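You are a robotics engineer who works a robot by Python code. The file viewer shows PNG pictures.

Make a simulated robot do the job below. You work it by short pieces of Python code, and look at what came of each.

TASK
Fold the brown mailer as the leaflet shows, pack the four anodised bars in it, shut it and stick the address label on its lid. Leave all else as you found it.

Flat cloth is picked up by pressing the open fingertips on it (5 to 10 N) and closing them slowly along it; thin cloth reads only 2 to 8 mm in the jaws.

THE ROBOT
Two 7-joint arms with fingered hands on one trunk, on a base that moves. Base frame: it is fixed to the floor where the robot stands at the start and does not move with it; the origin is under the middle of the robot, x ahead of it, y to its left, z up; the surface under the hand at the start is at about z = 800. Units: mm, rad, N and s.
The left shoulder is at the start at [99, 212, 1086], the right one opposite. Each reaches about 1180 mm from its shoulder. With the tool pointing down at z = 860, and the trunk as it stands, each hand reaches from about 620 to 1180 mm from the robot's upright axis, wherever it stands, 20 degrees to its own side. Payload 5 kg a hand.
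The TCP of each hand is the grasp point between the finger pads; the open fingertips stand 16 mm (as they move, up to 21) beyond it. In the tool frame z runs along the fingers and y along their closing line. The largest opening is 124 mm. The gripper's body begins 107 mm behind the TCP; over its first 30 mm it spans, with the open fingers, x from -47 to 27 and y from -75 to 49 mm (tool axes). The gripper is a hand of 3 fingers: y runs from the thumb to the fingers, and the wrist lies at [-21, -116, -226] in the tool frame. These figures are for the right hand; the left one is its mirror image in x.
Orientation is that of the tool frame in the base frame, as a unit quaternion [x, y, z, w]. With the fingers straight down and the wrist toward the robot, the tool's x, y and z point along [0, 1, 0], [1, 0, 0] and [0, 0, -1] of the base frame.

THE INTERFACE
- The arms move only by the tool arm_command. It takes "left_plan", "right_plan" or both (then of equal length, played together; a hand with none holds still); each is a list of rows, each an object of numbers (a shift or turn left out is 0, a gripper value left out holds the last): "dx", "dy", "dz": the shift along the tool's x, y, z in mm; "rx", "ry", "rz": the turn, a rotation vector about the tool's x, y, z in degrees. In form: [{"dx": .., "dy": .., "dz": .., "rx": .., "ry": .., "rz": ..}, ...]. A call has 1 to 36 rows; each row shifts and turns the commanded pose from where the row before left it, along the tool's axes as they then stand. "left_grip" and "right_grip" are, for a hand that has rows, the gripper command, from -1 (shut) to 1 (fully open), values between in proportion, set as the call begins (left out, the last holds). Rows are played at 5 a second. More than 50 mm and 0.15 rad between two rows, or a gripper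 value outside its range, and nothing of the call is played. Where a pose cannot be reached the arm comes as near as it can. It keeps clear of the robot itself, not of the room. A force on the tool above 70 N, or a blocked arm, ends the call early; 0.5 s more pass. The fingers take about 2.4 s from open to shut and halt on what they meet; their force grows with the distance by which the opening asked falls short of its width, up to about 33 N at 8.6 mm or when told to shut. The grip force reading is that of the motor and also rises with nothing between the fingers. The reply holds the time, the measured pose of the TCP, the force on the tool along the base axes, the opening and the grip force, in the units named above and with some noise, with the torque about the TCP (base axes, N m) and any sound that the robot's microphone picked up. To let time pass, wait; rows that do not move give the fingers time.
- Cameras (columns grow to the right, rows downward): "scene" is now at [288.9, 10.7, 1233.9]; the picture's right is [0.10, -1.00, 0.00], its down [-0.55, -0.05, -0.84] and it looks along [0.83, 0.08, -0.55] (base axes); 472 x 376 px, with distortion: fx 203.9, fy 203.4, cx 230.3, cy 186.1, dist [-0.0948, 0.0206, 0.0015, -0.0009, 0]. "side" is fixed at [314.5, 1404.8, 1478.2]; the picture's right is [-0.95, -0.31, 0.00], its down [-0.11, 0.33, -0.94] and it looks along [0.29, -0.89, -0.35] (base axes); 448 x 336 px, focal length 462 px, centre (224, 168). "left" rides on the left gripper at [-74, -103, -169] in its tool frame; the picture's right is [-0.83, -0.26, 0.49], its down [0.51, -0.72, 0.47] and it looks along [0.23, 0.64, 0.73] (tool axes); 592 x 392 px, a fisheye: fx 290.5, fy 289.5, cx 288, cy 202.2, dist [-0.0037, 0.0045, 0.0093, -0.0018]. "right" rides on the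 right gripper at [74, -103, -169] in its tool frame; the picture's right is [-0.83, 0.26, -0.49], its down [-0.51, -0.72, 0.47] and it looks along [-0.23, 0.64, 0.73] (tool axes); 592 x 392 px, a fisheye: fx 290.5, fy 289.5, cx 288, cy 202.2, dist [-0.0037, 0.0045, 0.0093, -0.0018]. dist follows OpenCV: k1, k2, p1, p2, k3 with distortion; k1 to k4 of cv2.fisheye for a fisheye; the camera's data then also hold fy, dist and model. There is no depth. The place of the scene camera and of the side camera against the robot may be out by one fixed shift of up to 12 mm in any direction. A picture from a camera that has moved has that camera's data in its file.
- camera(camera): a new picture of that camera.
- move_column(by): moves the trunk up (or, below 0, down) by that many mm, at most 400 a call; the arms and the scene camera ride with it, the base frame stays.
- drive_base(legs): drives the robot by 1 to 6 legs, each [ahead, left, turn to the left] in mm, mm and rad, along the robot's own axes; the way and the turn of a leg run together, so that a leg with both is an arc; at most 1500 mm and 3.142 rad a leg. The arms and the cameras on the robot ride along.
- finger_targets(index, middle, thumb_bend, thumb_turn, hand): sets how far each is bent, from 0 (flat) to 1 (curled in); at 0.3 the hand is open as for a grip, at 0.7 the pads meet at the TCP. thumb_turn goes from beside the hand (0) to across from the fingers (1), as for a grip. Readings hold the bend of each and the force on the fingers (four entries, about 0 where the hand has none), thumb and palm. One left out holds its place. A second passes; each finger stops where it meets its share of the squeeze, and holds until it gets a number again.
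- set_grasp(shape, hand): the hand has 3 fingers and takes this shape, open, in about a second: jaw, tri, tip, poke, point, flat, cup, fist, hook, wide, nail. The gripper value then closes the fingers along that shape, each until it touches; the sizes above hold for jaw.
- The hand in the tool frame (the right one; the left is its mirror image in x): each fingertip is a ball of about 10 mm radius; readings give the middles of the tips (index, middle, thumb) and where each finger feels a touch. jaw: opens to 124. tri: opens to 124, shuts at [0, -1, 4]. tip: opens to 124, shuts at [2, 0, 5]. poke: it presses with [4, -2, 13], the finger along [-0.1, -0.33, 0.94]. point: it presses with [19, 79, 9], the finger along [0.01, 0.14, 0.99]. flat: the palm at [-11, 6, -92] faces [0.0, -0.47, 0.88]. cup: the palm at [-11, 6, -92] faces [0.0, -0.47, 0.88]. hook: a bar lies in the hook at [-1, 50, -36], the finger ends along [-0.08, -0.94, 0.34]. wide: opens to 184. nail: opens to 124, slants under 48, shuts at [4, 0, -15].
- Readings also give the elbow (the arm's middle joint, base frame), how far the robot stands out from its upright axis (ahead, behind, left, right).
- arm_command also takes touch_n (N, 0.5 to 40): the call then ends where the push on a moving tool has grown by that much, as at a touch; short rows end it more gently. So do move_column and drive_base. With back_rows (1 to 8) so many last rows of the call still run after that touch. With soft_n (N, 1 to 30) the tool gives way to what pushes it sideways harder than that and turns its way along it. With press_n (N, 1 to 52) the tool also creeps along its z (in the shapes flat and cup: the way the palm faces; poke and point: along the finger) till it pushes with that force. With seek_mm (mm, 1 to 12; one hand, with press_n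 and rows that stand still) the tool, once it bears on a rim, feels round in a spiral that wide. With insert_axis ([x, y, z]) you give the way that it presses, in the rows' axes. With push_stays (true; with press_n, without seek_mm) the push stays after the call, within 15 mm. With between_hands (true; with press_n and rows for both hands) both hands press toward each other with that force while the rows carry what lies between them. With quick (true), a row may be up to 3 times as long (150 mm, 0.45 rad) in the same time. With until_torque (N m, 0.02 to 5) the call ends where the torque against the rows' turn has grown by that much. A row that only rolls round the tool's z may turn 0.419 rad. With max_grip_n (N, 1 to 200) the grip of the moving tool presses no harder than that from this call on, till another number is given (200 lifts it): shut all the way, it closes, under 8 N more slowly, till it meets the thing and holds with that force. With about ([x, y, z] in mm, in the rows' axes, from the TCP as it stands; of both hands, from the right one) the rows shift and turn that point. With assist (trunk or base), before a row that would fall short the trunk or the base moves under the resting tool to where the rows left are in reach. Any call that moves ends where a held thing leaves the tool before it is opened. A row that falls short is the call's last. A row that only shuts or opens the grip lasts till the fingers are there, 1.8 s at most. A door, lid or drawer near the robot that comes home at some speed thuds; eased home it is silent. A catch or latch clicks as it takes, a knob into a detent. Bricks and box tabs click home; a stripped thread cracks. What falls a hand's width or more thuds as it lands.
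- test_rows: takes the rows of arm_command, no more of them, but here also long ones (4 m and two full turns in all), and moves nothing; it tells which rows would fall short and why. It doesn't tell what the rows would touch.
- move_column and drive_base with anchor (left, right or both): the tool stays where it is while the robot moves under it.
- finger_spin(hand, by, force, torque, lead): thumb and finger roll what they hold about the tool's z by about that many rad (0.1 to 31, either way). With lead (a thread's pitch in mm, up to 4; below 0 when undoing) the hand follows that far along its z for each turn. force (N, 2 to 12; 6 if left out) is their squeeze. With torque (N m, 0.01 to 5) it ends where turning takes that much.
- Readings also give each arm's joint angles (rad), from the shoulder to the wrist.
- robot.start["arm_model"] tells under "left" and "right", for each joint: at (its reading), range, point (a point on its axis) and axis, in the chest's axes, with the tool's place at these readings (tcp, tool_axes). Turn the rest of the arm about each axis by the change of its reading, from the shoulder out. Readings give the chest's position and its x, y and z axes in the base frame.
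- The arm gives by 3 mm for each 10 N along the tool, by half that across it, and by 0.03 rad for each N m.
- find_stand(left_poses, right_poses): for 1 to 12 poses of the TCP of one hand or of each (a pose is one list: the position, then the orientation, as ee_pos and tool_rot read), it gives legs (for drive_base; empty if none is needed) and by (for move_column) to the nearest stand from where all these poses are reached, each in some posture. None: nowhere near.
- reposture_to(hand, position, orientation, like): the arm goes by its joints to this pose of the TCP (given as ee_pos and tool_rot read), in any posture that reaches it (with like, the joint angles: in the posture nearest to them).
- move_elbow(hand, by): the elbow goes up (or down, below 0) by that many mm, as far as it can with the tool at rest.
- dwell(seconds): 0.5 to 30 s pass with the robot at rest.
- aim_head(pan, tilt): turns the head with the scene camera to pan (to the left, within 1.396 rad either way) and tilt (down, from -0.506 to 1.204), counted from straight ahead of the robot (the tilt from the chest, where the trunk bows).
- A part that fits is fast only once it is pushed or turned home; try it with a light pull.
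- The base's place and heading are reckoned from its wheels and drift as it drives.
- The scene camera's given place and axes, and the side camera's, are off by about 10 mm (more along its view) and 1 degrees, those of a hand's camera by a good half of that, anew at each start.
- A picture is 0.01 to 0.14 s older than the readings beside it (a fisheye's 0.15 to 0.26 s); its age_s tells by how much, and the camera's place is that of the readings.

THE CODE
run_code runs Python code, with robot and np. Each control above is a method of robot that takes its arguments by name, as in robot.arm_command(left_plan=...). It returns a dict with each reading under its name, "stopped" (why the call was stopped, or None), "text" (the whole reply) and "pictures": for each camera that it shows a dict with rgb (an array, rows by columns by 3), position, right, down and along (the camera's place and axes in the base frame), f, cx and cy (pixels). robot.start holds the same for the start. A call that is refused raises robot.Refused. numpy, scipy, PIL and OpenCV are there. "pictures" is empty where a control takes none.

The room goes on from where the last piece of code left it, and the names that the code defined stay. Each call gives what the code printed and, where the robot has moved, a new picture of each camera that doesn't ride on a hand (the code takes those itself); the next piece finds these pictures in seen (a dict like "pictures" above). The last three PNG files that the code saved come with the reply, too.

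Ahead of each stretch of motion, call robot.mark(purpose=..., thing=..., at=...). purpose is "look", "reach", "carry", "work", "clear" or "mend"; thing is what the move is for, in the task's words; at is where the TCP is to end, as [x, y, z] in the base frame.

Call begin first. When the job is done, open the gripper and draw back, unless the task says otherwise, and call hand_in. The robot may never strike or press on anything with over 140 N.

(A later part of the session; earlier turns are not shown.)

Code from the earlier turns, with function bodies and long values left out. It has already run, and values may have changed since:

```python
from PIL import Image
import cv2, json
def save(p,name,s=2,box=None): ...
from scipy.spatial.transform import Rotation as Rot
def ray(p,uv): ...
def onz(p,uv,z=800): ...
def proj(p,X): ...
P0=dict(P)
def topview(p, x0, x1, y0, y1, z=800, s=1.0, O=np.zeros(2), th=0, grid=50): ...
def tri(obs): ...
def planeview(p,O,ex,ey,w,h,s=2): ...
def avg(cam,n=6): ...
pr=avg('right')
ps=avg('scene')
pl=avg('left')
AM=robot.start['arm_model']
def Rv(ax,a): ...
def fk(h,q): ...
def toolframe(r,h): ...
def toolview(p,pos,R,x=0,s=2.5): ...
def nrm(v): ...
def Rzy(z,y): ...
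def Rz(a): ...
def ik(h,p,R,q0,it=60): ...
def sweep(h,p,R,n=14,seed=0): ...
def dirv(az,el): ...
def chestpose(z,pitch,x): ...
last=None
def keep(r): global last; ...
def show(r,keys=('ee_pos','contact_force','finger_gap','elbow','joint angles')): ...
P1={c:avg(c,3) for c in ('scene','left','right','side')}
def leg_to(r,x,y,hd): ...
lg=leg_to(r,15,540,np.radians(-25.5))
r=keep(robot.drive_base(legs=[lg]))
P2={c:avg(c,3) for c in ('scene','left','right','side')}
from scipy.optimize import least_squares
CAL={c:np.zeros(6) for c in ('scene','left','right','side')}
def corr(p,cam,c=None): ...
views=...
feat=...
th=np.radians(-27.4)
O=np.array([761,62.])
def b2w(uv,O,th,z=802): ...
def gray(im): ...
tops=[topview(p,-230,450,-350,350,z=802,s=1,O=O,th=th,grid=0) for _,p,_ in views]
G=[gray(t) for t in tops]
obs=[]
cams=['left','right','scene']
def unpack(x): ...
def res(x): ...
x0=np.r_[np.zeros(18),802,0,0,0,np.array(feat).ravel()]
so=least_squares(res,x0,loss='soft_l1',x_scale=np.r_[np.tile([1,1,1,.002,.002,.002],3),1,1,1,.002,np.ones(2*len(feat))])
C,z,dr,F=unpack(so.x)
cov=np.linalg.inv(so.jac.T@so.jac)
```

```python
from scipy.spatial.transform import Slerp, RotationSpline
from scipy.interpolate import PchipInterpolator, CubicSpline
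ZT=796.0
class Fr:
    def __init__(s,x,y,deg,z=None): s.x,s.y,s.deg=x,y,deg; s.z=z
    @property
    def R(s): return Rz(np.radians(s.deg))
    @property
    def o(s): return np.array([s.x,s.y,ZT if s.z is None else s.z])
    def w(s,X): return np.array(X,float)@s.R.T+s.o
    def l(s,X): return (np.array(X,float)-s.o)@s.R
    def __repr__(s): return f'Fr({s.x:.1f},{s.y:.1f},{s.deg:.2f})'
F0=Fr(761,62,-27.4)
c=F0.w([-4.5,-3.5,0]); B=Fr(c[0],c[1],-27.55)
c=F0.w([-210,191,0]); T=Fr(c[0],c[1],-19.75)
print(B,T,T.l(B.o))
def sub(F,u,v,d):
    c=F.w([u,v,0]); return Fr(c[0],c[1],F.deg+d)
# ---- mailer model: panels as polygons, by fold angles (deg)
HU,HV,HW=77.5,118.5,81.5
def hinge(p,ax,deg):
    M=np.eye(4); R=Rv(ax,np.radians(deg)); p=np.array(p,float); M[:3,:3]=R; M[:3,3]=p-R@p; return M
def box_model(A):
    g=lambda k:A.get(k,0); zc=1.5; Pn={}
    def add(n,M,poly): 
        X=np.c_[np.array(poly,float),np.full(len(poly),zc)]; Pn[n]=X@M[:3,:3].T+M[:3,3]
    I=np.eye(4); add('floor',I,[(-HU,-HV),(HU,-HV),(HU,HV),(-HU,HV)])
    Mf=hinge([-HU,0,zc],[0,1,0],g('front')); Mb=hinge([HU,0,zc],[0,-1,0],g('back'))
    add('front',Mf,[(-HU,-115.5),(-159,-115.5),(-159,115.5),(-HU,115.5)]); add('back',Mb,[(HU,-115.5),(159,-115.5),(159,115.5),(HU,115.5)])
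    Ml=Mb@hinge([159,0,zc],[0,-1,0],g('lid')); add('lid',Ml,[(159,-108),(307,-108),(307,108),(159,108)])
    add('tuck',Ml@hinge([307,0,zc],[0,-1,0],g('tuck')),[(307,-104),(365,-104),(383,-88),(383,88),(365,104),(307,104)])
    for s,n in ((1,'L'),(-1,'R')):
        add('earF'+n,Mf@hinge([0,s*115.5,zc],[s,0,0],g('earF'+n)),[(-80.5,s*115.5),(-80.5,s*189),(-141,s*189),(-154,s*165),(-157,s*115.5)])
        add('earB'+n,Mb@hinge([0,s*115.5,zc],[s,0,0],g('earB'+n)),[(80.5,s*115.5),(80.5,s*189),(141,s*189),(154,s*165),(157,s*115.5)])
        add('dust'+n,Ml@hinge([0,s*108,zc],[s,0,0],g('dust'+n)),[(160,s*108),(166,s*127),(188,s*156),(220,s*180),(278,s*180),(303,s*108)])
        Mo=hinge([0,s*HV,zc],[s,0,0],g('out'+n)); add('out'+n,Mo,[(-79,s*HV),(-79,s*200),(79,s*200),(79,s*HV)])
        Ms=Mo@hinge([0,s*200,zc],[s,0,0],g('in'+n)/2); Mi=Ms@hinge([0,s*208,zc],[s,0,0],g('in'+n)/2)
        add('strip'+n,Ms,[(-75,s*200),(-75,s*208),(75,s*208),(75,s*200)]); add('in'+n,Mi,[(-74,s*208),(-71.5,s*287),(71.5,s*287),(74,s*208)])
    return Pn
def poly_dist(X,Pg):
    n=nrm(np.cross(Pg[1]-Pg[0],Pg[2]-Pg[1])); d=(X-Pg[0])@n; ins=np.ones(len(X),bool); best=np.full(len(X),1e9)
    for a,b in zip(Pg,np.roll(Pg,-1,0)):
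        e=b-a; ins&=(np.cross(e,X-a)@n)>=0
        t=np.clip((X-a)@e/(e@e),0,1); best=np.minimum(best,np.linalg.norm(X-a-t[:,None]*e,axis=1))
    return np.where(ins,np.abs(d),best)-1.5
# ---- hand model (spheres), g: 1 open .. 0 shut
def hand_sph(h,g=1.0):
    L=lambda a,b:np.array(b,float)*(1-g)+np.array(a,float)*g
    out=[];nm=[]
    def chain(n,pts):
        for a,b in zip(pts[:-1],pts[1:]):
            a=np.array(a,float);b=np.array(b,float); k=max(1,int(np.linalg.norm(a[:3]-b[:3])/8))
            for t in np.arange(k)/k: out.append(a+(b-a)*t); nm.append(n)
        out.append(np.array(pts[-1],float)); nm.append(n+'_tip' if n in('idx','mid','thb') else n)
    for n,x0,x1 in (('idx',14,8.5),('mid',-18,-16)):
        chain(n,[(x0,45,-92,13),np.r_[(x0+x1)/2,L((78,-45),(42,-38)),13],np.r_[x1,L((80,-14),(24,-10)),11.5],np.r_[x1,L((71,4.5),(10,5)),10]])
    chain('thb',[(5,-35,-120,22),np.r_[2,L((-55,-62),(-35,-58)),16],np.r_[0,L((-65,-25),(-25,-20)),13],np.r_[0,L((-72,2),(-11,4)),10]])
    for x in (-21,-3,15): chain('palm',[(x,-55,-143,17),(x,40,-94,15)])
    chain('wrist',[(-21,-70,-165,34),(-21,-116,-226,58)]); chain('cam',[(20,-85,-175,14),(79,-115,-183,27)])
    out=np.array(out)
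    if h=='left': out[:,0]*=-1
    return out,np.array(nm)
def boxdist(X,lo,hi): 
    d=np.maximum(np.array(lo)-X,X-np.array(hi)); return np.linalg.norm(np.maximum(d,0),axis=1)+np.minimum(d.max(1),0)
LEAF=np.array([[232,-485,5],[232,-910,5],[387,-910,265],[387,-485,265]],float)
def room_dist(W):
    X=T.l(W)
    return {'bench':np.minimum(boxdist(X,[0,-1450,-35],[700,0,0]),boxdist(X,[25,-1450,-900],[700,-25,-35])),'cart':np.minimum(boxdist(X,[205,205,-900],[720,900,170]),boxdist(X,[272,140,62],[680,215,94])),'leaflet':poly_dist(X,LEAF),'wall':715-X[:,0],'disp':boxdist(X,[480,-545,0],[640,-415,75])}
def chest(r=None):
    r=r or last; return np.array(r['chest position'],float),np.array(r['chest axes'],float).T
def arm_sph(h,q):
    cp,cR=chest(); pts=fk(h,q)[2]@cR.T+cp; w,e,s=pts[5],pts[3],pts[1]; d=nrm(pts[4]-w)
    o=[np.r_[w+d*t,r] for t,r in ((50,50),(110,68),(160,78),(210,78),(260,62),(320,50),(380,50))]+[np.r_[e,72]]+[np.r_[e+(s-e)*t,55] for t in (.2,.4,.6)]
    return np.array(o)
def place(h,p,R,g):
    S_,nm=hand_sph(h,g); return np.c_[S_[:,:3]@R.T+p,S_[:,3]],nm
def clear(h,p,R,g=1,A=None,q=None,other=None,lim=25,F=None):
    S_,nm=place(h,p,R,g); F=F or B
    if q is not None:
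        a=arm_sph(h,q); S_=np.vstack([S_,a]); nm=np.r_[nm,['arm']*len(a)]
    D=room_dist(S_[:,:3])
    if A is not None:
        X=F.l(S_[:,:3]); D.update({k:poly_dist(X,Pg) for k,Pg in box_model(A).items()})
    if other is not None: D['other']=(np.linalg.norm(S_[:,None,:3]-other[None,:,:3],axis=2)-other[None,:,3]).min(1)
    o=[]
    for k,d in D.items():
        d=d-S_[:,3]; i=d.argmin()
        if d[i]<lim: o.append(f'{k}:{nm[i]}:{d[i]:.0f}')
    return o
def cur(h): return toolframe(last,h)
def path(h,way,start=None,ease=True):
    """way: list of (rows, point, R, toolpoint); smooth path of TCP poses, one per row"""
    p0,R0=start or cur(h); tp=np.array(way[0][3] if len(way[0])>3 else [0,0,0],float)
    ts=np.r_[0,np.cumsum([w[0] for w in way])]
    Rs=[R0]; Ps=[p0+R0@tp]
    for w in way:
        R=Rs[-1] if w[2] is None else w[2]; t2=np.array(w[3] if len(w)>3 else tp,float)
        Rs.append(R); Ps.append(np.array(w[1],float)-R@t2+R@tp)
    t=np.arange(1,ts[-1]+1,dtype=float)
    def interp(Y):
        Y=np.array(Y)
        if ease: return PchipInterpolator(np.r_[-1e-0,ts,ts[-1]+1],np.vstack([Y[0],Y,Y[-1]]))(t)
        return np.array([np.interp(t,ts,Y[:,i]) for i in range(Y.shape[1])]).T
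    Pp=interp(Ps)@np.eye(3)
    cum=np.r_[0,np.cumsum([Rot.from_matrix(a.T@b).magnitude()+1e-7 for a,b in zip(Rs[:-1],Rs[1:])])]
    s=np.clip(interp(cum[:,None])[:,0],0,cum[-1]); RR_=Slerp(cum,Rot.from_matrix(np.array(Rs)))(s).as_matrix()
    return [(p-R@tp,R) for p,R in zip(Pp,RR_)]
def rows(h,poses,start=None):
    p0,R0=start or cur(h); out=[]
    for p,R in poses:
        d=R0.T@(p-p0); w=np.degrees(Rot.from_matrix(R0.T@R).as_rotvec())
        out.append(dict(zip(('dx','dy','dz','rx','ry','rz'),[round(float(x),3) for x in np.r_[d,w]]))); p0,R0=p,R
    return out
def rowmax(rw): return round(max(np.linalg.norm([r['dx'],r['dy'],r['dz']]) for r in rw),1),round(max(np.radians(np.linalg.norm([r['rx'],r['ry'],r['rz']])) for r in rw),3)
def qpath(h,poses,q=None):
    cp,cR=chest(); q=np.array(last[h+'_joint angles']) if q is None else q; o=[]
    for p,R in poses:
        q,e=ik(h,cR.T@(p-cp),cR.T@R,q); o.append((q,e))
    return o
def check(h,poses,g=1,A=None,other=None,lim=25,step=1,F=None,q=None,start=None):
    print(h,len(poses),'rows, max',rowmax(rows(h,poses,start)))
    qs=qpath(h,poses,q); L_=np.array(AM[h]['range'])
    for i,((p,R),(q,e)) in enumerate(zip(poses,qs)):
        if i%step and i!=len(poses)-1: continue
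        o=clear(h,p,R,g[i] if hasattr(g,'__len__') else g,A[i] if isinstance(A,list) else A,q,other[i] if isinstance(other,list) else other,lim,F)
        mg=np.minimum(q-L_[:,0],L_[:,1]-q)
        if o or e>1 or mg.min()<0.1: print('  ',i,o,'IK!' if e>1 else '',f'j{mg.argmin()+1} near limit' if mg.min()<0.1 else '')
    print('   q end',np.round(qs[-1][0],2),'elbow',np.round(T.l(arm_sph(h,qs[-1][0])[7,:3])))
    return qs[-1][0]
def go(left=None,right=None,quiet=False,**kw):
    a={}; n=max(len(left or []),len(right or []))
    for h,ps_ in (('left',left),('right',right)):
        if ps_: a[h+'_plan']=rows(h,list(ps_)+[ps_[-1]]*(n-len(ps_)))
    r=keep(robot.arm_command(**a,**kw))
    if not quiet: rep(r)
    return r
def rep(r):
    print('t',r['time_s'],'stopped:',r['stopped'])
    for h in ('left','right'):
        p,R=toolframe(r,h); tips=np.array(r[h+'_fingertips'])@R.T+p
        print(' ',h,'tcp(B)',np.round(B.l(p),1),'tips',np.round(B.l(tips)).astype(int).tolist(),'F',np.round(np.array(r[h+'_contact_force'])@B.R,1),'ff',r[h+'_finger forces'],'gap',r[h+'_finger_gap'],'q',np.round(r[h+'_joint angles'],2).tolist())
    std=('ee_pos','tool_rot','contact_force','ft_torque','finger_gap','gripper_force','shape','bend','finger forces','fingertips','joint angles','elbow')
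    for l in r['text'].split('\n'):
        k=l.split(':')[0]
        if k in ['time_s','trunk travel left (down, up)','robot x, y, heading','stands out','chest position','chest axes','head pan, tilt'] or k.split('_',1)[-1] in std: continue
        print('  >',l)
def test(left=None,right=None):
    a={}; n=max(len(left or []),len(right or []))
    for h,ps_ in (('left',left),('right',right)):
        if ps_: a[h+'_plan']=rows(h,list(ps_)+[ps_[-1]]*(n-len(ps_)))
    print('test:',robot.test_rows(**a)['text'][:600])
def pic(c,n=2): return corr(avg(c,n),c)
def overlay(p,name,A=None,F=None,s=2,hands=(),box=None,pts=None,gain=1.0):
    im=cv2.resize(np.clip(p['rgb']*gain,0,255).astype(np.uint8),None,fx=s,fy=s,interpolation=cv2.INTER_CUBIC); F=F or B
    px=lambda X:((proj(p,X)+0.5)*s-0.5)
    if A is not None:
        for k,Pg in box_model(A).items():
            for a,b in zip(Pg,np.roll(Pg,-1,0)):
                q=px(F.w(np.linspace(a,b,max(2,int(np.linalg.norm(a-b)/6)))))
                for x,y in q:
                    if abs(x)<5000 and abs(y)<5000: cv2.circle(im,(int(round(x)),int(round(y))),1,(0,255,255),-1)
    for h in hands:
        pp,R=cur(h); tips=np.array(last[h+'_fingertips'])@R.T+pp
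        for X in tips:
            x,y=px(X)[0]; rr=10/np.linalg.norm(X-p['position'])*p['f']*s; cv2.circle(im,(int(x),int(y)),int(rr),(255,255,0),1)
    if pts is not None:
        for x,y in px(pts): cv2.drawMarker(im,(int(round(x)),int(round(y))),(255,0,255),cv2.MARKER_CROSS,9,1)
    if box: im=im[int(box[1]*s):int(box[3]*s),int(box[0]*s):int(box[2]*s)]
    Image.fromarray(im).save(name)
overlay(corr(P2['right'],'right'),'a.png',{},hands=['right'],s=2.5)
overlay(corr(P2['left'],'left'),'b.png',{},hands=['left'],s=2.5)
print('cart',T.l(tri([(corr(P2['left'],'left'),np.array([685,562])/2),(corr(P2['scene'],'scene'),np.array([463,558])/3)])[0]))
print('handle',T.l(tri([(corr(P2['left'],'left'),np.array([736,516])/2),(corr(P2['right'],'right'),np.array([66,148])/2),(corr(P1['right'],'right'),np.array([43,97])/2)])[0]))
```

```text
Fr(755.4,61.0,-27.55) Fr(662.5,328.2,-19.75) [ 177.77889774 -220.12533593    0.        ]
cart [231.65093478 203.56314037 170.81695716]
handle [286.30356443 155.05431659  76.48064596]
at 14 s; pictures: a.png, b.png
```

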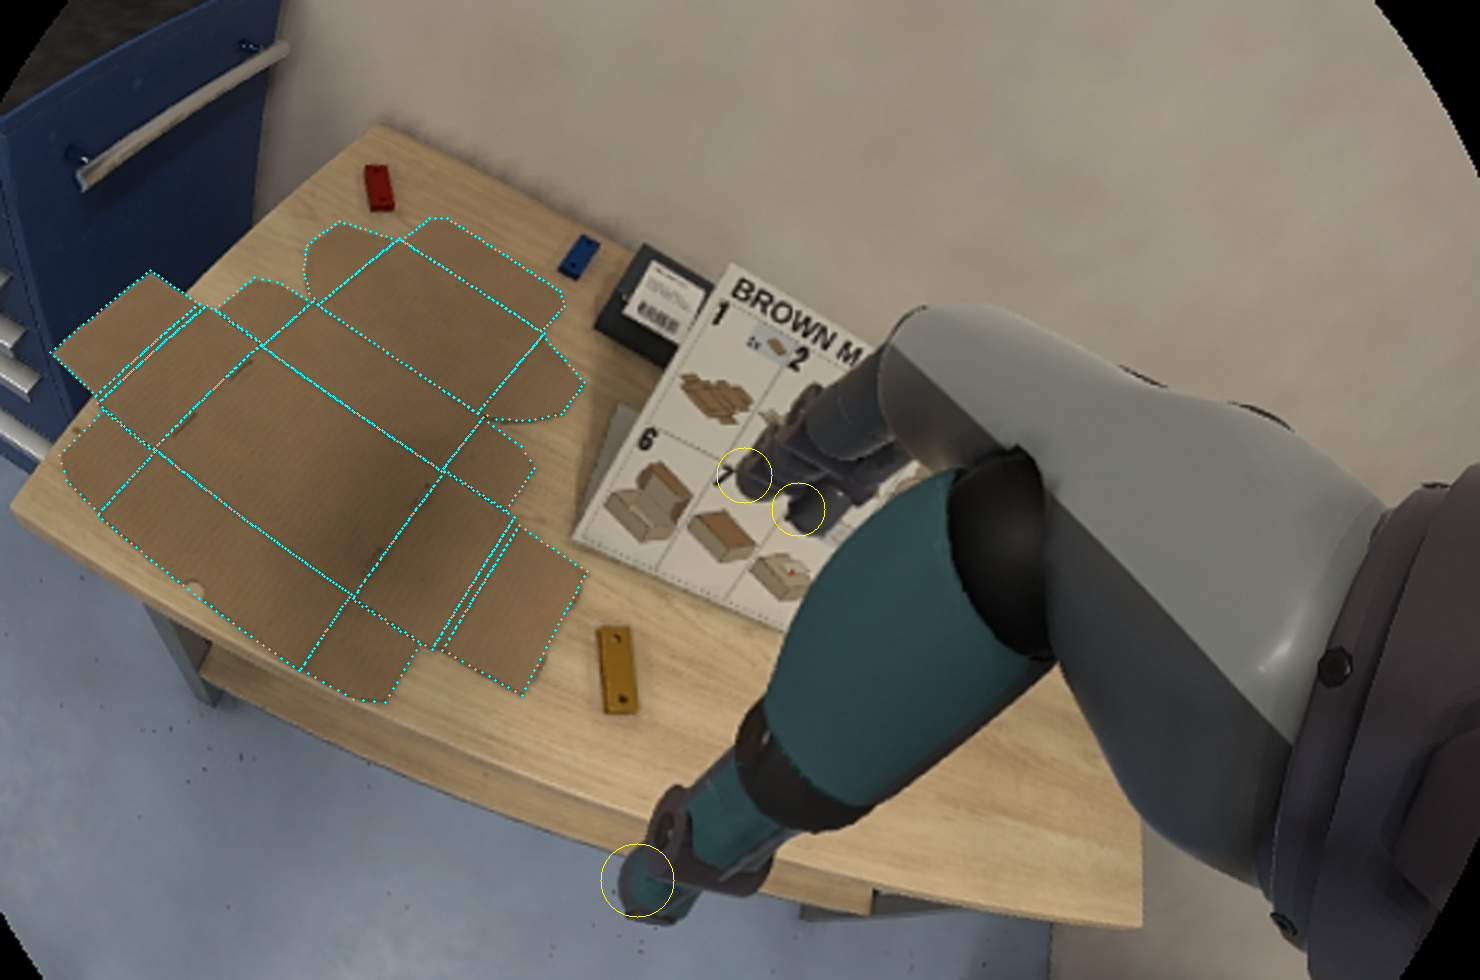

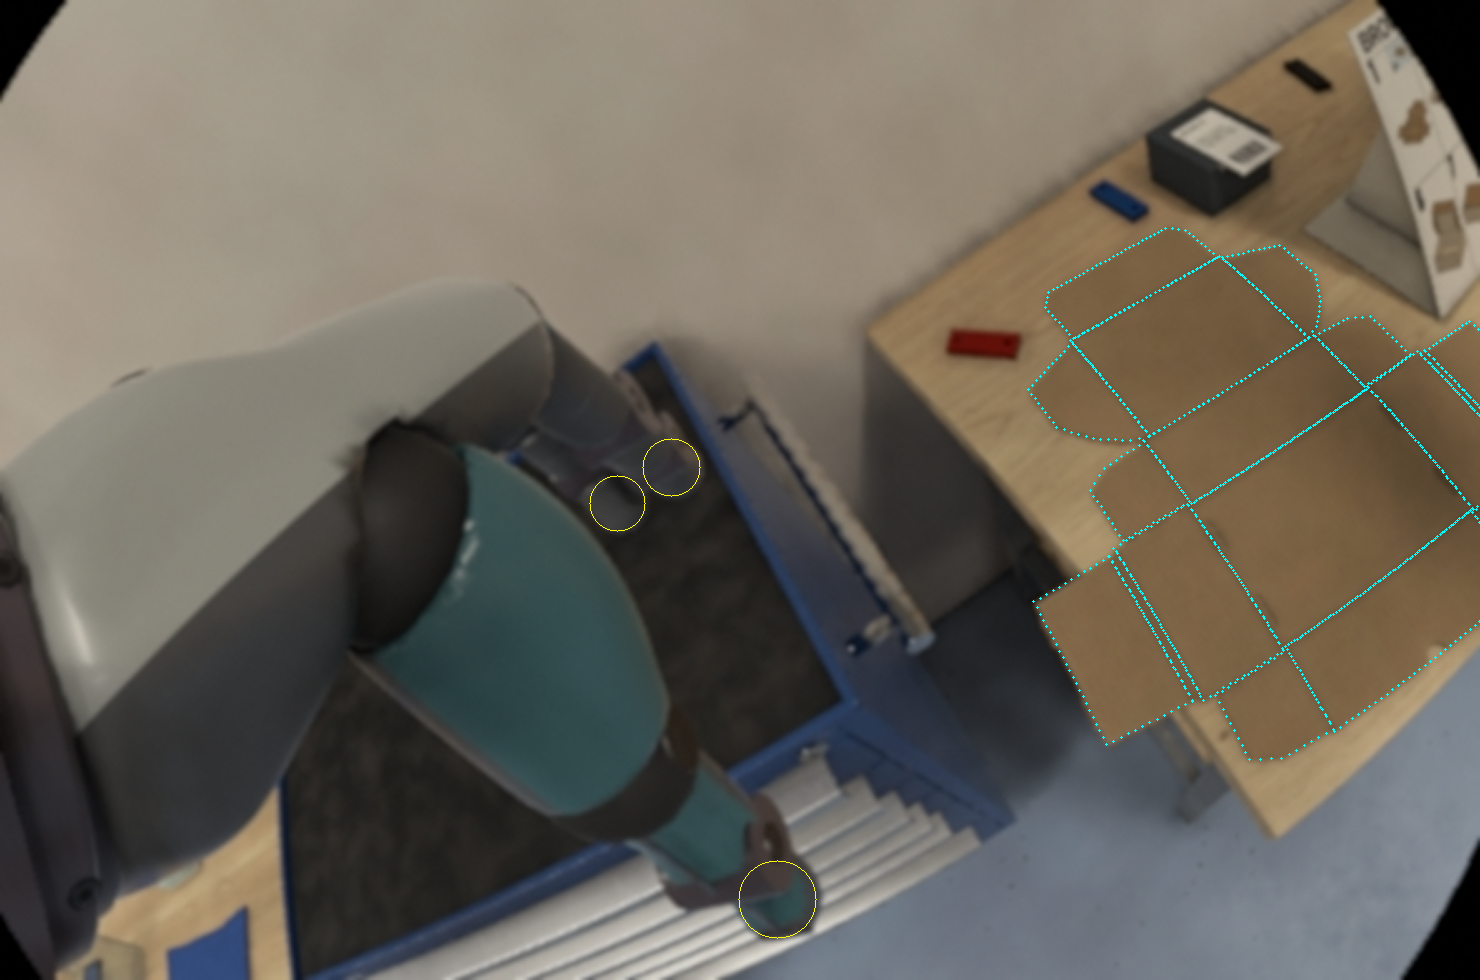

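```python
c=T.w([56,-97,0]); B1=Fr(c[0],c[1],T.deg-2)
IDX={'left':np.array([-8.6,70.7,3.8]),'right':np.array([8.4,70.7,4.3])}
def Rb(F,z,y): return F.R@Rzy(z,y)
def Lback(F,az,el,phi): return Rb(F,dirv(az,-el),[np.cos(np.radians(phi)),0,-np.sin(np.radians(phi))])
def onwall(th,r,v,off=12.0,side=1):
    t=np.radians(th); return np.array([side*(HU+r*np.cos(t)+off*np.sin(t)),v,1.5+r*np.sin(t)-off*np.cos(t)])
def Rhold(F,az,el): return Rb(F,dirv(az,-el),dirv(az,0)) 
Rr0=Rhold(B,15,90)
pr1=path('right',[(10,B.w([-40,-70,170]),Rr0),(6,B.w([0,0,30]),Rr0)])
pl1=path('left',[(16,B1.w([125,215,130]),Lback(B1,-72,40,45),IDX['left'])])
qr=check('right',pr1,0,{},step=3); ql=check('left',pl1,1,{},step=3)
test(pl1,pr1)
# later: under the back wall
Rt=Rhold(B1,22,58); THB=np.array([0,-11,4.])
hold=(B1.w([-5,0,13])-Rt@THB,Rt); oth=np.vstack([place('right',*hold,0)[0]])
pl2=path('left',[(5,B1.w([135,207,10]),Lback(B1,-72,36,50),IDX['left']),(3,B1.w([140,185,-22]),Lback(B1,-75,20,55),IDX['left']),(5,B1.w([143,120,-20]),Lback(B1,-82,6,55),IDX['left'])],start=pl1[-1])
ql2=check('left',pl2,1,{},F=B1,q=ql,start=pl1[-1],other=oth)
ths=np.linspace(0,125,16); pl3=[];As=[]
for t in ths:
    R=Lback(B1,-82-t/125*6,6+t/125*14,55-t/125*45); v=np.interp(t,[0,35,60,125],[120,120,98,98])
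    pl3.append((B1.w(onwall(t,np.interp(t,[0,90],[66,60]),v))-R@IDX['left'],R)); As.append({'back':t})
check('left',pl3,1,As,F=B1,q=ql2,start=pl2[-1],other=oth,lim=12)
for t in (110,120,130): print(t,clear('right',*hold,0,{'back':t},F=B1))
```

```text
right 16 rows, max (np.float64(48.2), np.float64(0.033))
   9 []  j2 near limit
   12 []  j2 near limit
   15 ['bench:idx_tip:15', 'floor:idx_tip:12'] IK! j1 near limit
   q end [-1.15  2.57  1.03  1.46  0.96 -0.59  1.14] elbow [-244. -506.  475.]
left 16 rows, max (np.float64(29.2), np.float64(0.116))
   q end [ 0.82  0.25 -0.08  1.88  0.41 -1.54  1.38] elbow [-367.  284.   77.]
test: right hand would fall short: row 15, 16 (row 15: joint 1, 2 at its end (1 is at the shoulder); short by 7.0 mm and 0.0 rad; another posture of the arm reaches the last pose; with assist the robot looks for a place from which the rows are in reach)
left fingertips at the last pose, as now bent (base frame): [[878.0, 371.0, 928.0], [866.0, 385.0, 910.0], [748.0, 339.0, 979.0]]
right fingertips at the last pose, as now bent (base frame): [[827.0, 52.0, 822.0], [823.0, 28.0, 821.0], [686.0, 75.0, 824.0]]
left 13 rows, max (np.float64(30.5), np.float64(0.138))
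   3 ['earBL:mid_tip:19']  
   4 ['earBL:idx_tip:8', 'inL:mid:25']  
   5 ['earBL:idx_tip:3', 'inL:mid:15']  
   6 ['earBL:idx_tip:8', 'inL:mid:5']  
   7 ['earBL:idx_tip:13', 'inL:palm:-0']  
   8 ['earBL:idx:12', 'stripL:mid:25', 'inL:palm:-4']  
   9 ['earBL:idx:7', 'outL:mid:20', 'stripL:mid:17', 'inL:palm:-5']  
   10 ['back:idx_tip:20', 'earBL:idx:-1', 'dustL:idx_tip:23', 'outL:palm:10', 'stripL:palm:4', 'inL:palm:-6']  
   11 ['bench:mid_tip:12', 'back:idx_tip:12', 'lid:idx_tip:20', 'earBL:idx:-8', 'dustL:idx_tip:19', 'outL:palm:0', 'stripL:palm:-4', 'inL:palm:-7']  
   12 ['bench:mid_tip:7', 'back:idx_tip:11', 'lid:idx_tip:18', 'earBL:idx:-10', 'dustL:idx_tip:18', 'outL:palm:-3', 'stripL:palm:-7', 'inL:palm:-7']  
   q end [ 0.78  0.06  0.11  1.46  0.84 -1.33  1.32] elbow [-386.  204.   56.]
left 16 rows, max (np.float64(11.3), np.float64(0.059))
   0 ['bench:mid_tip:7', 'back:idx_tip:1', 'lid:idx_tip:11', 'earBL:idx:-13', 'dustL:idx_tip:11', 'outL:palm:-2', 'stripL:palm:-1', 'inL:palm:-1']  
   1 ['bench:mid_tip:7', 'back:idx_tip:1', 'lid:idx_tip:12', 'earBL:idx:-14', 'dustL:idx_tip:12', 'outL:palm:4', 'stripL:palm:4', 'inL:palm:5']  
   2 ['bench:mid_tip:8', 'back:idx_tip:2', 'earBL:idx:-13', 'outL:palm:11', 'stripL:palm:11', 'inL:palm:12']  
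   3 ['bench:mid_tip:9', 'back:idx_tip:2', 'earBL:mid:-13']  
   4 ['bench:mid_tip:11', 'back:idx_tip:2', 'earBL:mid:-12']  
   5 ['bench:mid_tip:11', 'back:idx_tip:1', 'lid:idx_tip:11', 'earBL:mid:-14']  
   6 ['back:idx_tip:1', 'lid:idx_tip:11', 'earBL:mid:-13']  
   7 ['back:mid_tip:-0', 'lid:idx:12', 'earBL:idx:-13', 'dustL:idx:12']  
   8 ['back:mid_tip:-2', 'earBL:idx:-14', 'dustL:idx:11']  
   9 ['back:mid_tip:-5', 'earBL:mid:-13', 'dustL:idx:12']  
   10 ['back:mid_tip:-7', 'earBL:mid:-13', 'dustL:idx:11']  
   11 ['back:mid_tip:-9', 'earBL:mid:-13', 'dustL:idx:10']  
   12 ['back:mid_tip:-11', 'earBL:mid:-12', 'dustL:idx:8']  
   13 ['back:mid_tip:-10', 'earBL:mid:-14', 'dustL:palm:7']  
   14 ['back:mid:-10', 'earBL:mid:-13', 'dustL:palm:4']  
   15 ['back:mid:-12', 'earBL:mid:-13', 'dustL:palm:0']  
   q end [ 0.51  0.16  0.02  1.8   1.02 -1.03  0.6 ] elbow [-503.  256.   21.]
110 ['bench:thb_tip:3', 'floor:thb_tip:0', 'back:mid:13', 'lid:mid:12']
120 ['bench:thb_tip:3', 'floor:thb_tip:0', 'back:mid:1', 'lid:mid:-7']
130 ['bench:thb_tip:3', 'floor:thb_tip:0', 'back:mid:-9', 'lid:palm:-15']
at 14 s; pictures: scene, side
```

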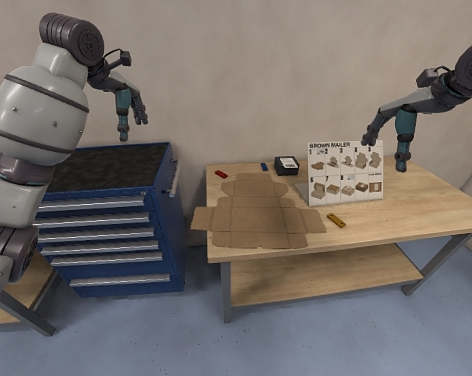

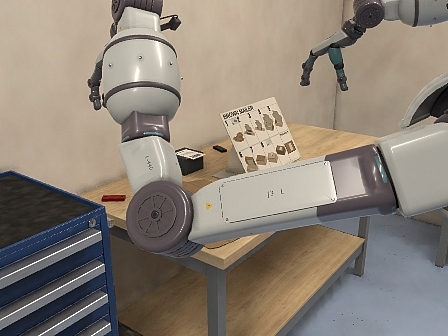

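```python
def mind(h,p,R,g,A,F,skip=(),other=None):
    S_,nm=place(h,p,R,g); D=room_dist(S_[:,:3]); X=F.l(S_[:,:3]); D.update({k:poly_dist(X,Pg) for k,Pg in box_model(A).items()})
    return {k:(d-S_[:,3]) for k,d in D.items() if k not in skip},nm
def earneed(p,R,A,F,ear='earBL',h='left',g=1):
    S_,nm=place(h,p,R,g); X=F.l(S_[:,:3]); e=0
    for e in range(100,-1,-4):
        d=poly_dist(X,box_model({**A,ear:e})[ear])-S_[:,3]
        if d.min()<0: return e+2
    return 0
for t in (0,30,60,90,120):
    print('theta',t); outl=[]
    for az in (-70,-85,-100):
      for el in (0,12,25):
        for phi in (0,20,40,55,70,85):
            R=Lback(B1,az,el,phi); v=120 if t<40 else 100
            # lowest gap of the two tips to the wall is zero
            X0=onwall(t,64,v); p=B1.w(X0)-R@IDX['left']
            n=B1.R@np.array([np.sin(np.radians(t)),0,-np.cos(np.radians(t))])
            mid=R@(np.array([15.4,71,5.1])-IDX['left']); 
            if mid@n<0: p=p-R@np.array([12,0,0]); p=p-n*((R@np.array([12,0,0]))@n)
            D,nm=mind('left',p,R,1,{'back':t},B1,skip=('earBL','back','lid'))
            D['dustL']=D['dustL'][~np.char.startswith(nm,'idx')&~np.char.startswith(nm,'mid')]; D['bench']=D['bench']+8
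            k=min(D,key=lambda k:D[k].min())
            if D[k].min()>8: outl.append((earneed(p,R,{'back':t},B1),az,el,phi,k,round(D[k].min())))
    print(sorted(outl)[:14])
cp,cR=chest()
for nme,(p,R) in {'pre':(B.w([0,0,45]),Rr0),'hold':hold,'side':(B1.w([10,-30,13]),Rhold(B1,80,70))}.items():
    o=sweep('right',cR.T@(p-cp),cR.T@R,16)
    print(nme); [print('  ',round(m,2),np.round(q,2),np.round(T.l(arm_sph('right',q)[7,:3]))) for m,q in o[:7]]
```

```text
theta 0
[(18, -100, 12, 40, 'bench', 15), (18, -100, 12, 55, 'bench', 15), (22, -85, 12, 70, 'outL', 13), (22, -85, 12, 85, 'bench', 15), (30, -100, 25, 85, 'bench', 16), (34, -100, 25, 20, 'bench', 15), (34, -100, 25, 40, 'bench', 15), (34, -100, 25, 55, 'bench', 15), (34, -100, 25, 70, 'bench', 15), (34, -85, 25, 40, 'outL', 11), (38, -85, 25, 55, 'bench', 15), (38, -85, 25, 70, 'bench', 15), (38, -85, 25, 85, 'bench', 15)]
theta 30
[(0, -100, 0, 40, 'bench', 19), (2, -100, 0, 55, 'cart', 13), (6, -100, 12, 20, 'bench', 22), (6, -100, 12, 40, 'bench', 23), (10, -100, 12, 55, 'bench', 24), (14, -100, 12, 70, 'cart', 11), (14, -100, 25, 20, 'bench', 27), (14, -85, 0, 55, 'outL', 15), (14, -85, 0, 70, 'cart', 17), (18, -100, 25, 0, 'outL', 13), (18, -100, 25, 40, 'bench', 27), (22, -100, 25, 55, 'bench', 27), (22, -100, 25, 70, 'bench', 26), (22, -100, 25, 85, 'dustL', 20)]
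theta 60
[(2, -100, 0, 70, 'cart', 8), (6, -100, 0, 55, 'dustL', 23), (6, -100, 25, 0, 'dustL', 25), (10, -100, 0, 20, 'outL', 21), (10, -100, 0, 40, 'dustL', 26), (10, -100, 12, 0, 'bench', 25), (10, -100, 12, 20, 'bench', 27), (10, -100, 12, 40, 'dustL', 10), (14, -100, 25, 20, 'dustL', 20), (18, -85, 0, 85, 'dustL', 24), (26, -85, 0, 20, 'outL', 16), (26, -85, 0, 55, 'dustL', 30), (26, -85, 0, 70, 'dustL', 27), (26, -85, 12, 70, 'dustL', 11)]
theta 90
[(0, -100, 0, 55, 'dustL', 9), (2, -100, 0, 40, 'dustL', 28), (2, -100, 12, 20, 'dustL', 13), (2, -100, 25, 0, 'dustL', 8), (6, -100, 0, 20, 'dustL', 31), (6, -100, 12, 0, 'dustL', 28), (18, -85, 0, 55, 'dustL', 20), (18, -85, 25, 0, 'dustL', 18), (22, -85, 12, 20, 'dustL', 13), (26, -85, 0, 40, 'dustL', 23), (26, -85, 12, 0, 'inL', 29), (30, -85, 0, 20, 'dustL', 29), (38, -70, 25, 0, 'floor', 26), (38, -70, 25, 20, 'dustL', 19)]
theta 120
[(0, -100, 12, 0, 'dustL', 23), (0, -100, 12, 20, 'dustL', 9), (0, -100, 12, 70, 'dustL', 32), (0, -100, 25, 0, 'dustL', 9), (0, -100, 25, 70, 'dustL', 28), (0, -100, 25, 85, 'dustL', 35), (6, -100, 0, 20, 'dustL', 23), (6, -100, 12, 85, 'dustL', 36), (10, -100, 0, 0, 'inL', 10), (18, -85, 0, 20, 'dustL', 17), (26, -85, 0, 0, 'inL', 16), (38, -70, 0, 0, 'earFL', 15), (102, -100, 0, 70, 'dustL', 39), (102, -100, 0, 85, 'dustL', 42)]
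pre
   0.89 [ 1.31  0.54 -0.98  1.45  0.67 -1.12  0.54] [-313. -484.  240.]
   0.88 [ 1.3   0.53 -0.96  1.45  0.66 -1.12  0.53] [-314. -482.  236.]
   0.85 [ 1.25  0.5  -0.88  1.45  0.63 -1.16  0.48] [-319. -470.  219.]
   0.72 [ 1.09  0.32 -0.52  1.45  0.44 -1.29  0.25] [-337. -397.  151.]
   0.7 [ 1.08  0.3  -0.49  1.45  0.42 -1.3   0.23] [-339. -388.  145.]
   0.7 [ 1.07  0.29 -0.48  1.45  0.41 -1.3   0.22] [-339. -384.  143.]
   0.69 [ 1.07  0.28 -0.46  1.45  0.4  -1.31  0.21] [-340. -380.  141.]
hold
   0.63 [ 0.74  0.5  -0.72  1.88  0.07 -0.67  0.56] [-489. -454.   88.]
   0.63 [ 0.66  0.39 -0.58  1.88  0.15 -0.69  0.35] [-512. -411.   59.]
   0.63 [ 0.7   0.45 -0.65  1.88  0.11 -0.68  0.47] [-500. -435.   75.]
   0.63 [ 1.53  0.73 -1.77  1.88 -0.31 -0.77  1.7 ] [-326. -555.  318.]
   0.63 [ 0.73  0.48 -0.69  1.88  0.08 -0.67  0.53] [-493. -448.   83.]
   0.63 [ 0.61  0.32 -0.49  1.88  0.2  -0.7   0.2 ] [-526. -376.   43.]
   0.63 [ 0.58  0.26 -0.43  1.88  0.23 -0.72  0.1 ] [-534. -352.   34.]
side
   0.98 [ 1.25  0.62 -1.05  1.39  1.88 -0.93 -1.16] [-346. -513.  230.]
   0.95 [ 1.13  0.54 -0.82  1.39  1.71 -1.06 -1.12] [-362. -485.  187.]
   0.92 [ 1.11  0.53 -0.78  1.39  1.68 -1.08 -1.12] [-364. -478.  179.]
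   0.92 [ 1.11  0.53 -0.78  1.39  1.68 -1.09 -1.12] [-364. -478.  178.]
   0.83 [ 1.05  0.46 -0.64  1.39  1.57 -1.18 -1.11] [-372. -453.  153.]
   0.78 [ 1.02  0.43 -0.57  1.39  1.52 -1.22 -1.11] [-376. -438.  142.]
   0.7 [ 0.98  0.36 -0.46  1.39  1.43 -1.31 -1.12] [-381. -411.  123.]
at 14 s; pictures: none, as the robot has not moved
```

```python
def quat(R): return Rot.from_matrix(R).as_quat().tolist()
def jointpath(h,q1,g=1,A=None,other=None,lim=40,n=12,F=None):
    q0=np.array(last[h+'_joint angles']); cp,cR=chest()
    for t in np.linspace(0,1,n):
        q=q0+(np.array(q1)-q0)*t; p,R,_,_=fk(h,q); p=cp+cR@p; R=cR@R
        print('  ',np.round(T.l(p)),clear(h,p,R,g,A,q,other,lim,F))
tgt=B.w([-8,-8,85]); cp,cR=chest()
q1,e=ik('right',cR.T@(tgt-cp),cR.T@Rr0,[1.3,0.6,-0.96,1.45,0.66,-1.12,0.53]); print(np.round(q1,2),e)
jointpath('right',q1,A={})
```

```text
[ 1.33  0.57 -0.95  1.52  0.7  -1.18  0.55] 0.019470968134105846
   [ -40. -473.  427.] []
   [ -52. -558.  413.] []
   [ -66. -623.  379.] []
   [ -75. -665.  330.] []
   [ -74. -680.  271.] []
   [ -59. -670.  209.] []
   [ -32. -635.  152.] []
   [   5. -579.  107.] []
   [  48. -506.   76.] []
   [  92. -419.   62.] ['inR:mid_tip:38']
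   [ 134. -325.   66.] []
   [ 169. -227.   85.] []
at 14 s; pictures: none, as the robot has not moved
```

```python
tgt=B.w([-15,-20,120]); q1,e=ik('right',cR.T@(tgt-cp),cR.T@Rr0,q1)
robot.mark(purpose='reach',thing='brown mailer (floor panel)',at=B.w([0,0,17]).tolist())
r=keep(robot.reposture_to(hand='right',position=tgt.tolist(),orientation=quat(Rr0),like=q1.tolist())); rep(r)
pr1=path('right',[(16,B.w([0,0,34]),Rr0)])
pl1=path('left',[(16,B1.w([130,215,120]),Lback(B1,-78,40,60),IDX['left'])])
check('right',pr1,0,{},step=3); check('left',pl1,1,{},step=3,other=place('right',*pr1[-1],0)[0])
r=go(pl1,pr1,right_grip=-1,max_grip_n=20)
P3={c:pic(c) for c in ('left','right','scene')}
overlay(P3['right'],'a.png',{},hands=['right','left']); overlay(P3['left'],'b.png',{},hands=['right','left']); overlay(P3['scene'],'c.png',None,s=4,hands=['right','left'],box=(60,60,400,330))
```

```text
t 19.6 stopped: None
  left tcp(B) [-76.4 407.  442.2] tips [[-5, 401, 438], [-6, 425, 437], [-149, 404, 439]] F [-0.2  0.2 -0.3] ff [0.0, 0.1, 0.0, 0.0, 0.1, 0.1] gap 123.6 q [1.52, 0.57, -0.39, 1.68, 0.71, -1.89, 0.41]
  right tcp(B) [-14.6 -20.2 120.5] tips [[51, 6, 116], [59, -17, 115], [-84, -39, 119]] F [-0.5  0.2  0.1] ff [0.0, 0.0, 0.0, 0.1, 0.0, 0.0] gap 123.4 q [1.35, 0.6, -0.92, 1.57, 0.73, -1.23, 0.54]
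right 16 rows, max (np.float64(8.4), np.float64(0.0))
   12 ['floor:idx_tip:24']  
   15 ['bench:idx_tip:19', 'floor:idx_tip:16']  
   q end [ 1.29  0.53 -0.97  1.44  0.66 -1.11  0.53] elbow [-315. -481.  233.]
left 16 rows, max (np.float64(28.7), np.float64(0.132))
   q end [ 0.95  0.22 -0.09  1.74  0.43 -1.76  1.54] elbow [-315.  263.  108.]
t 23.3 stopped: None
  left tcp(B) [-72.9 288.4 162. ] tips [[-32, 332, 122], [-53, 335, 109], [-105, 238, 203]] F [ 0.1 -0.2  0.1] ff [0.0, 0.1, 0.0, 0.0, 0.0, 0.1] gap 123.6 q [0.97, 0.35, -0.22, 1.75, 0.56, -1.7, 1.68]
  right tcp(B) [-1.  -0.6 33.2] tips [[10, 12, 29], [19, -12, 29], [-24, -8, 29]] F [-0.2  0.2 -0.5] ff [0.0, 0.0, 0.0, 0.1, 0.0, 0.1] gap 16.3 q [1.29, 0.53, -0.97, 1.44, 0.66, -1.1, 0.54]
  > left joints allow a turn about the tool's z of: [4.363, -1.396]
  > right joints allow a turn about the tool's z of: [1.745, -1.92]
at 24 s; pictures: scene, side, a.png, b.png, c.png
```

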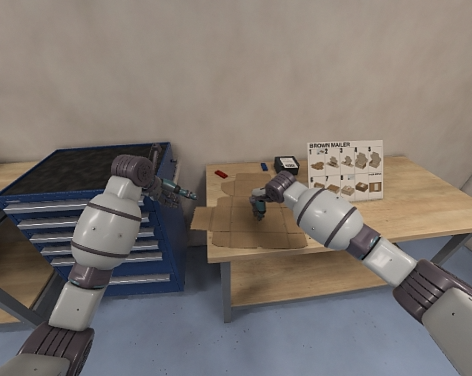

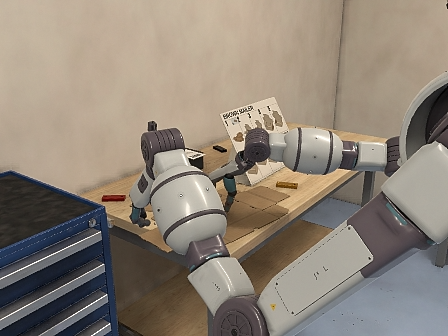

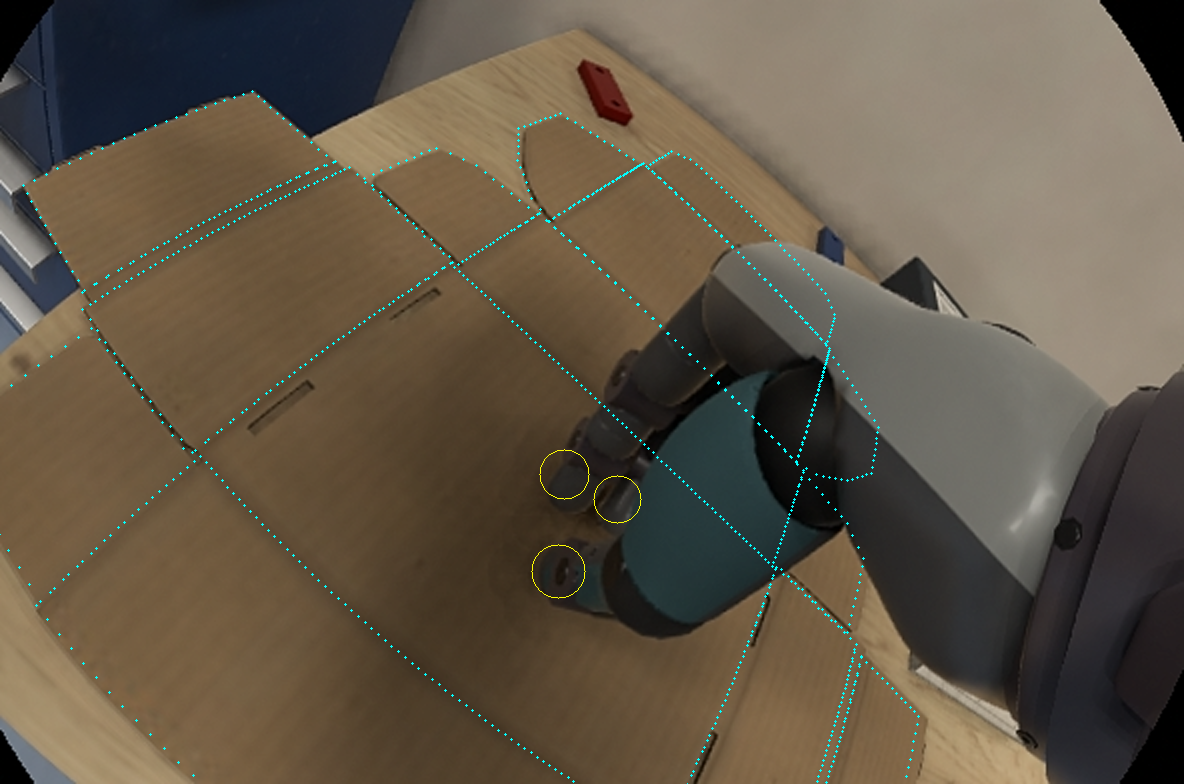

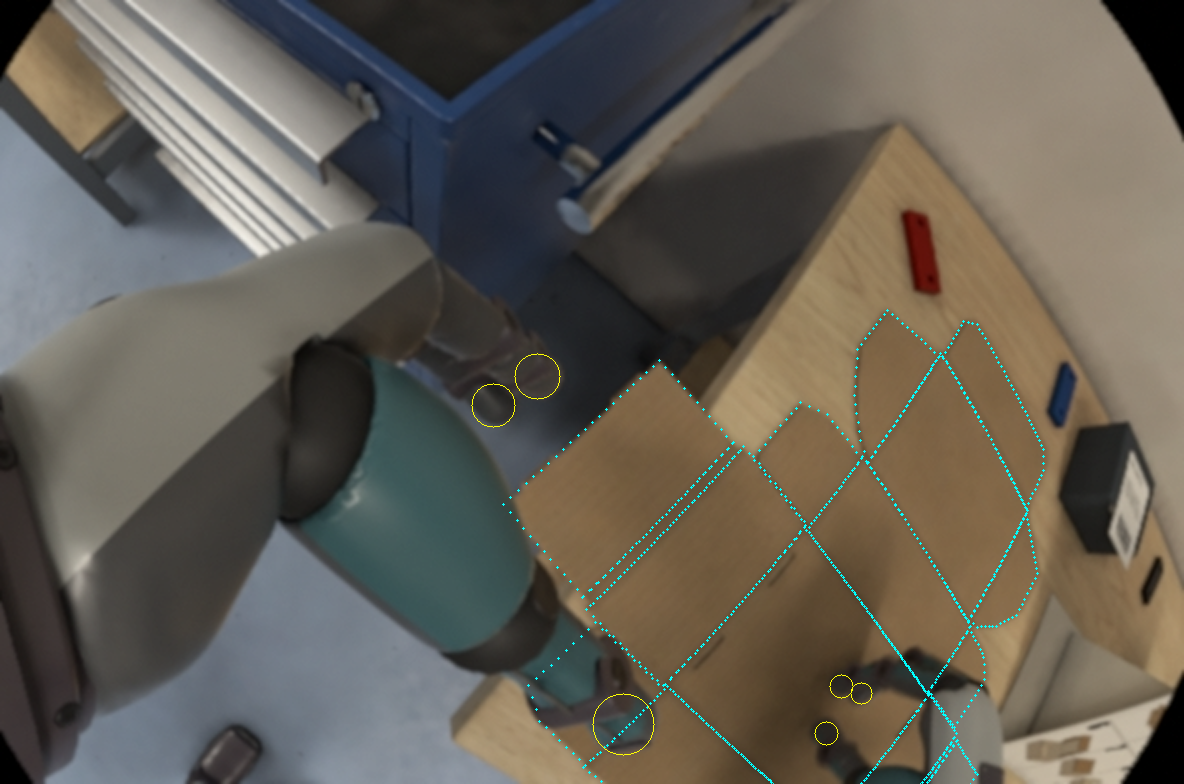

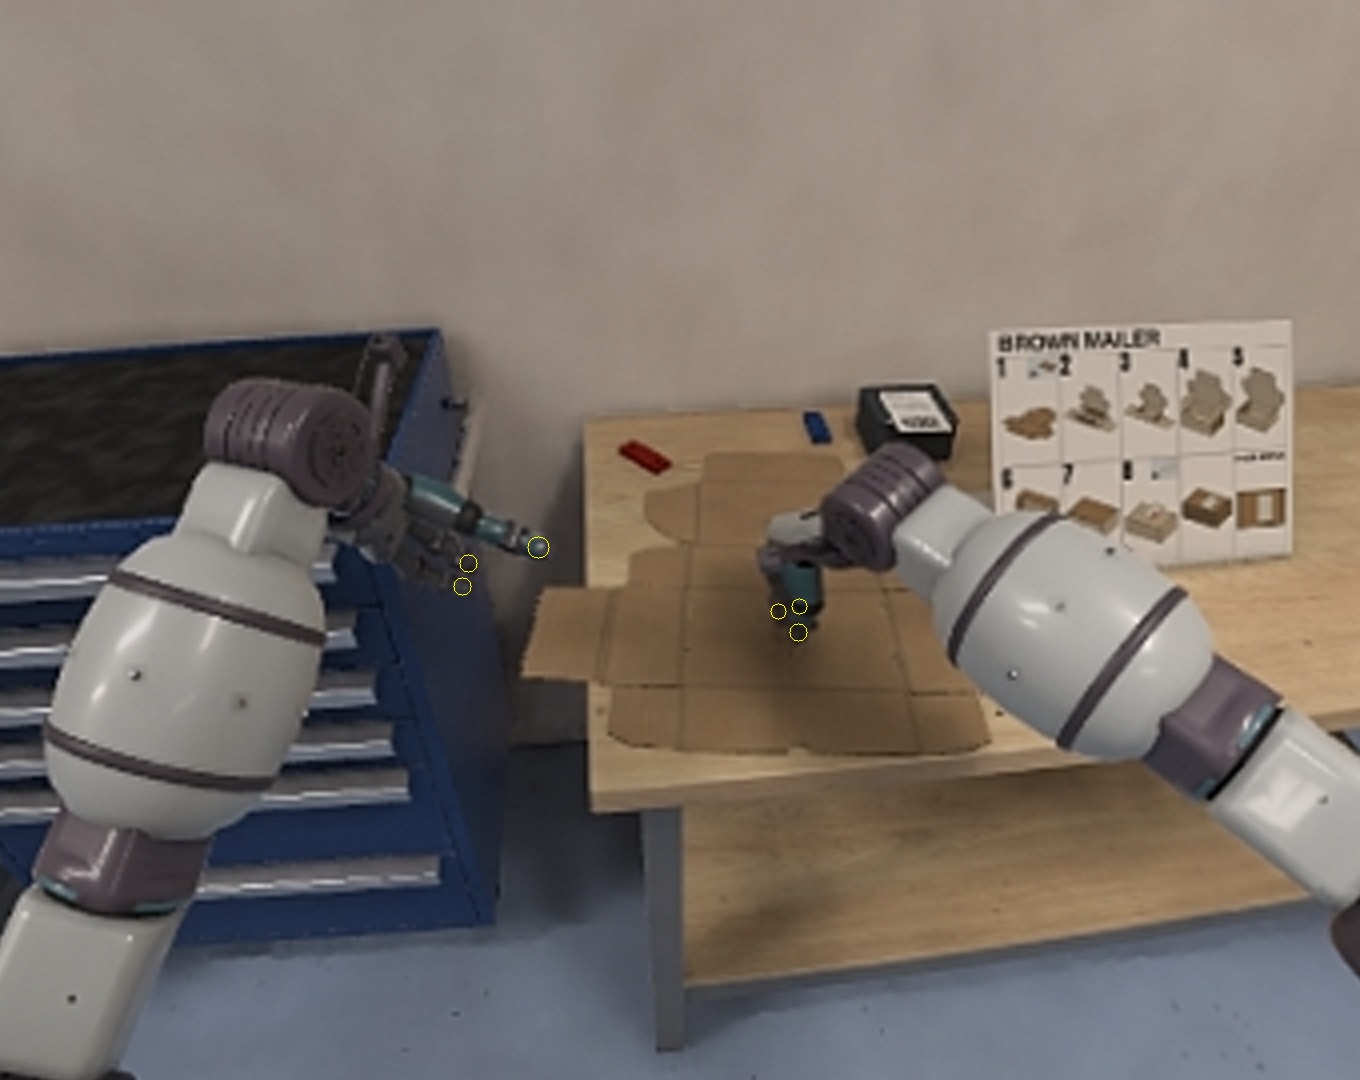

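```python
def now():
    # fresh readings without moving
    return last
def pic(c,n=2):
    robot.camera(camera=c); return corr(avg(c,n),c)
p,R=cur('right')
r=go(None,[(p+np.array([0,0,-4.0*(i+1)]),R) for i in range(6)],touch_n=3)
print(r['right_ee_pos'],r['right_fingertips'],r['right_bend'],r['right_gripper_force'])
```

```text
t 25.1 stopped: stopped in row 5 (right hand): the force on the tool changed by as much as was asked; the commanded pose now lies on the row's line, as far along as the tool got
  left tcp(B) [-72.8 288.6 161.9] tips [[-32, 332, 122], [-53, 335, 109], [-105, 238, 203]] F [ 0.1  0.3 -0.4] ff [0.1, 0.1, 0.1, 0.0, 0.1, 0.1] gap 123.6 q [0.97, 0.35, -0.22, 1.75, 0.56, -1.7, 1.67]
  right tcp(B) [-1.5  0.9 21.6] tips [[2, 10, 16], [4, -13, 19], [-7, -2, 19]] F [-0.1  0.   1.2] ff [0.0, 0.1, 0.0, 0.0, 0.0, 0.0] gap 0.1 q [1.28, 0.52, -0.97, 1.43, 0.65, -1.09, 0.53]
  > right joints allow a turn about the tool's z of: [2.443, -1.92]
  > stopped in row 5 (right hand): the force on the tool changed by as much as was asked; the commanded pose now lies on the row's line, as far along as the tool got
[754.5, 62.5, 817.6] [[7.7, 5.2, 5.2], [-15.2, 2.1, 2.8], [-1.0, -5.8, 2.2]] [0.71, 0.72, 0.72, 1.0] 20.5
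at 25 s; pictures: scene, side
```

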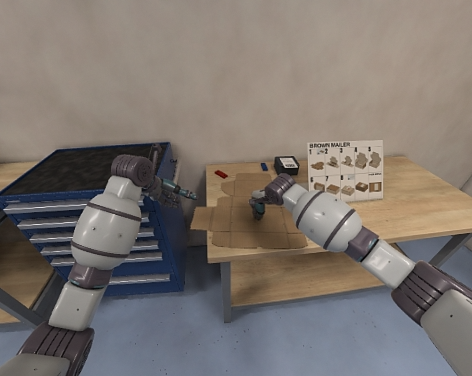

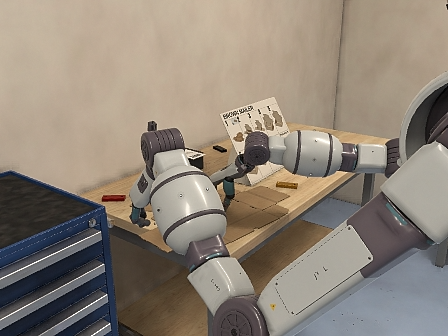

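```python
ZT=799.0
tp=np.array(last['right_fingertips']); n=nrm(np.cross(tp[1]-tp[0],tp[2]-tp[0])); n*=np.sign(n[2]); print(n)
p,R=cur('right')
ax=np.cross(R@n,[0,0,-1]); Rlev=Rv(ax,np.arcsin(np.linalg.norm(ax)))@R
tip0=p+R@tp[0]; loc=B.l(tip0); print(loc)
goal=B1.w(loc); Rg=Rz(np.radians(T.deg-0.5-B.deg))@Rlev
pr=path('right',[(4,tip0,Rlev,tp[0]),(14,goal,Rg,tp[0])])
check('right',pr,0,None,step=4,lim=5,other=place('left',*cur('left'),1)[0])
robot.mark(purpose='carry',thing='brown mailer',at=pr[-1][0].tolist())
r=go(None,pr,press_n=8,insert_axis=n.tolist())
P4={c:pic(c) for c in ('left','right','scene')}
overlay(P4['right'],'a.png',{},F=B1,hands=['right']); overlay(P4['left'],'b.png',{},F=B1,hands=['right','left'])
```

```text
[-0.07415695 -0.20737927  0.97544584]
[ 1.51791694  9.75786547 13.43861435]
right 18 rows, max (np.float64(18.4), np.float64(0.074))
   0 ['bench:mid_tip:3']  
   4 ['bench:thb_tip:1']  
   8 ['bench:thb_tip:1']  
   12 ['bench:thb_tip:1']  
   16 ['bench:thb_tip:1']  
   17 ['bench:thb_tip:1']  
   q end [ 1.04  0.57 -0.96  1.84  0.37 -1.01  0.74] elbow [-395. -492.  161.]
t 28.9 stopped: None
  left tcp(B) [-73.4 288.4 159.5] tips [[-33, 331, 119], [-53, 334, 107], [-106, 238, 201]] F [-0.3  0.5  0.1] ff [0.0, 0.0, 0.0, 0.0, 0.0, 0.0] gap 123.6 q [0.97, 0.35, -0.22, 1.75, 0.56, -1.7, 1.67]
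  right tcp(B) [-138.9  102.4   20.5] tips [[-135, 113, 18], [-129, 90, 17], [-142, 100, 18]] F [ 2.5 -2.6  8.6] ff [0.0, 0.0, 0.0, 0.0, 0.0, 0.0] gap 0.1 q [1.02, 0.56, -0.93, 1.85, 0.36, -1.02, 0.72]
  > right joints allow a turn about the tool's z of: [2.094, -3.665]
at 29 s; pictures: scene, side, a.png, b.png
```

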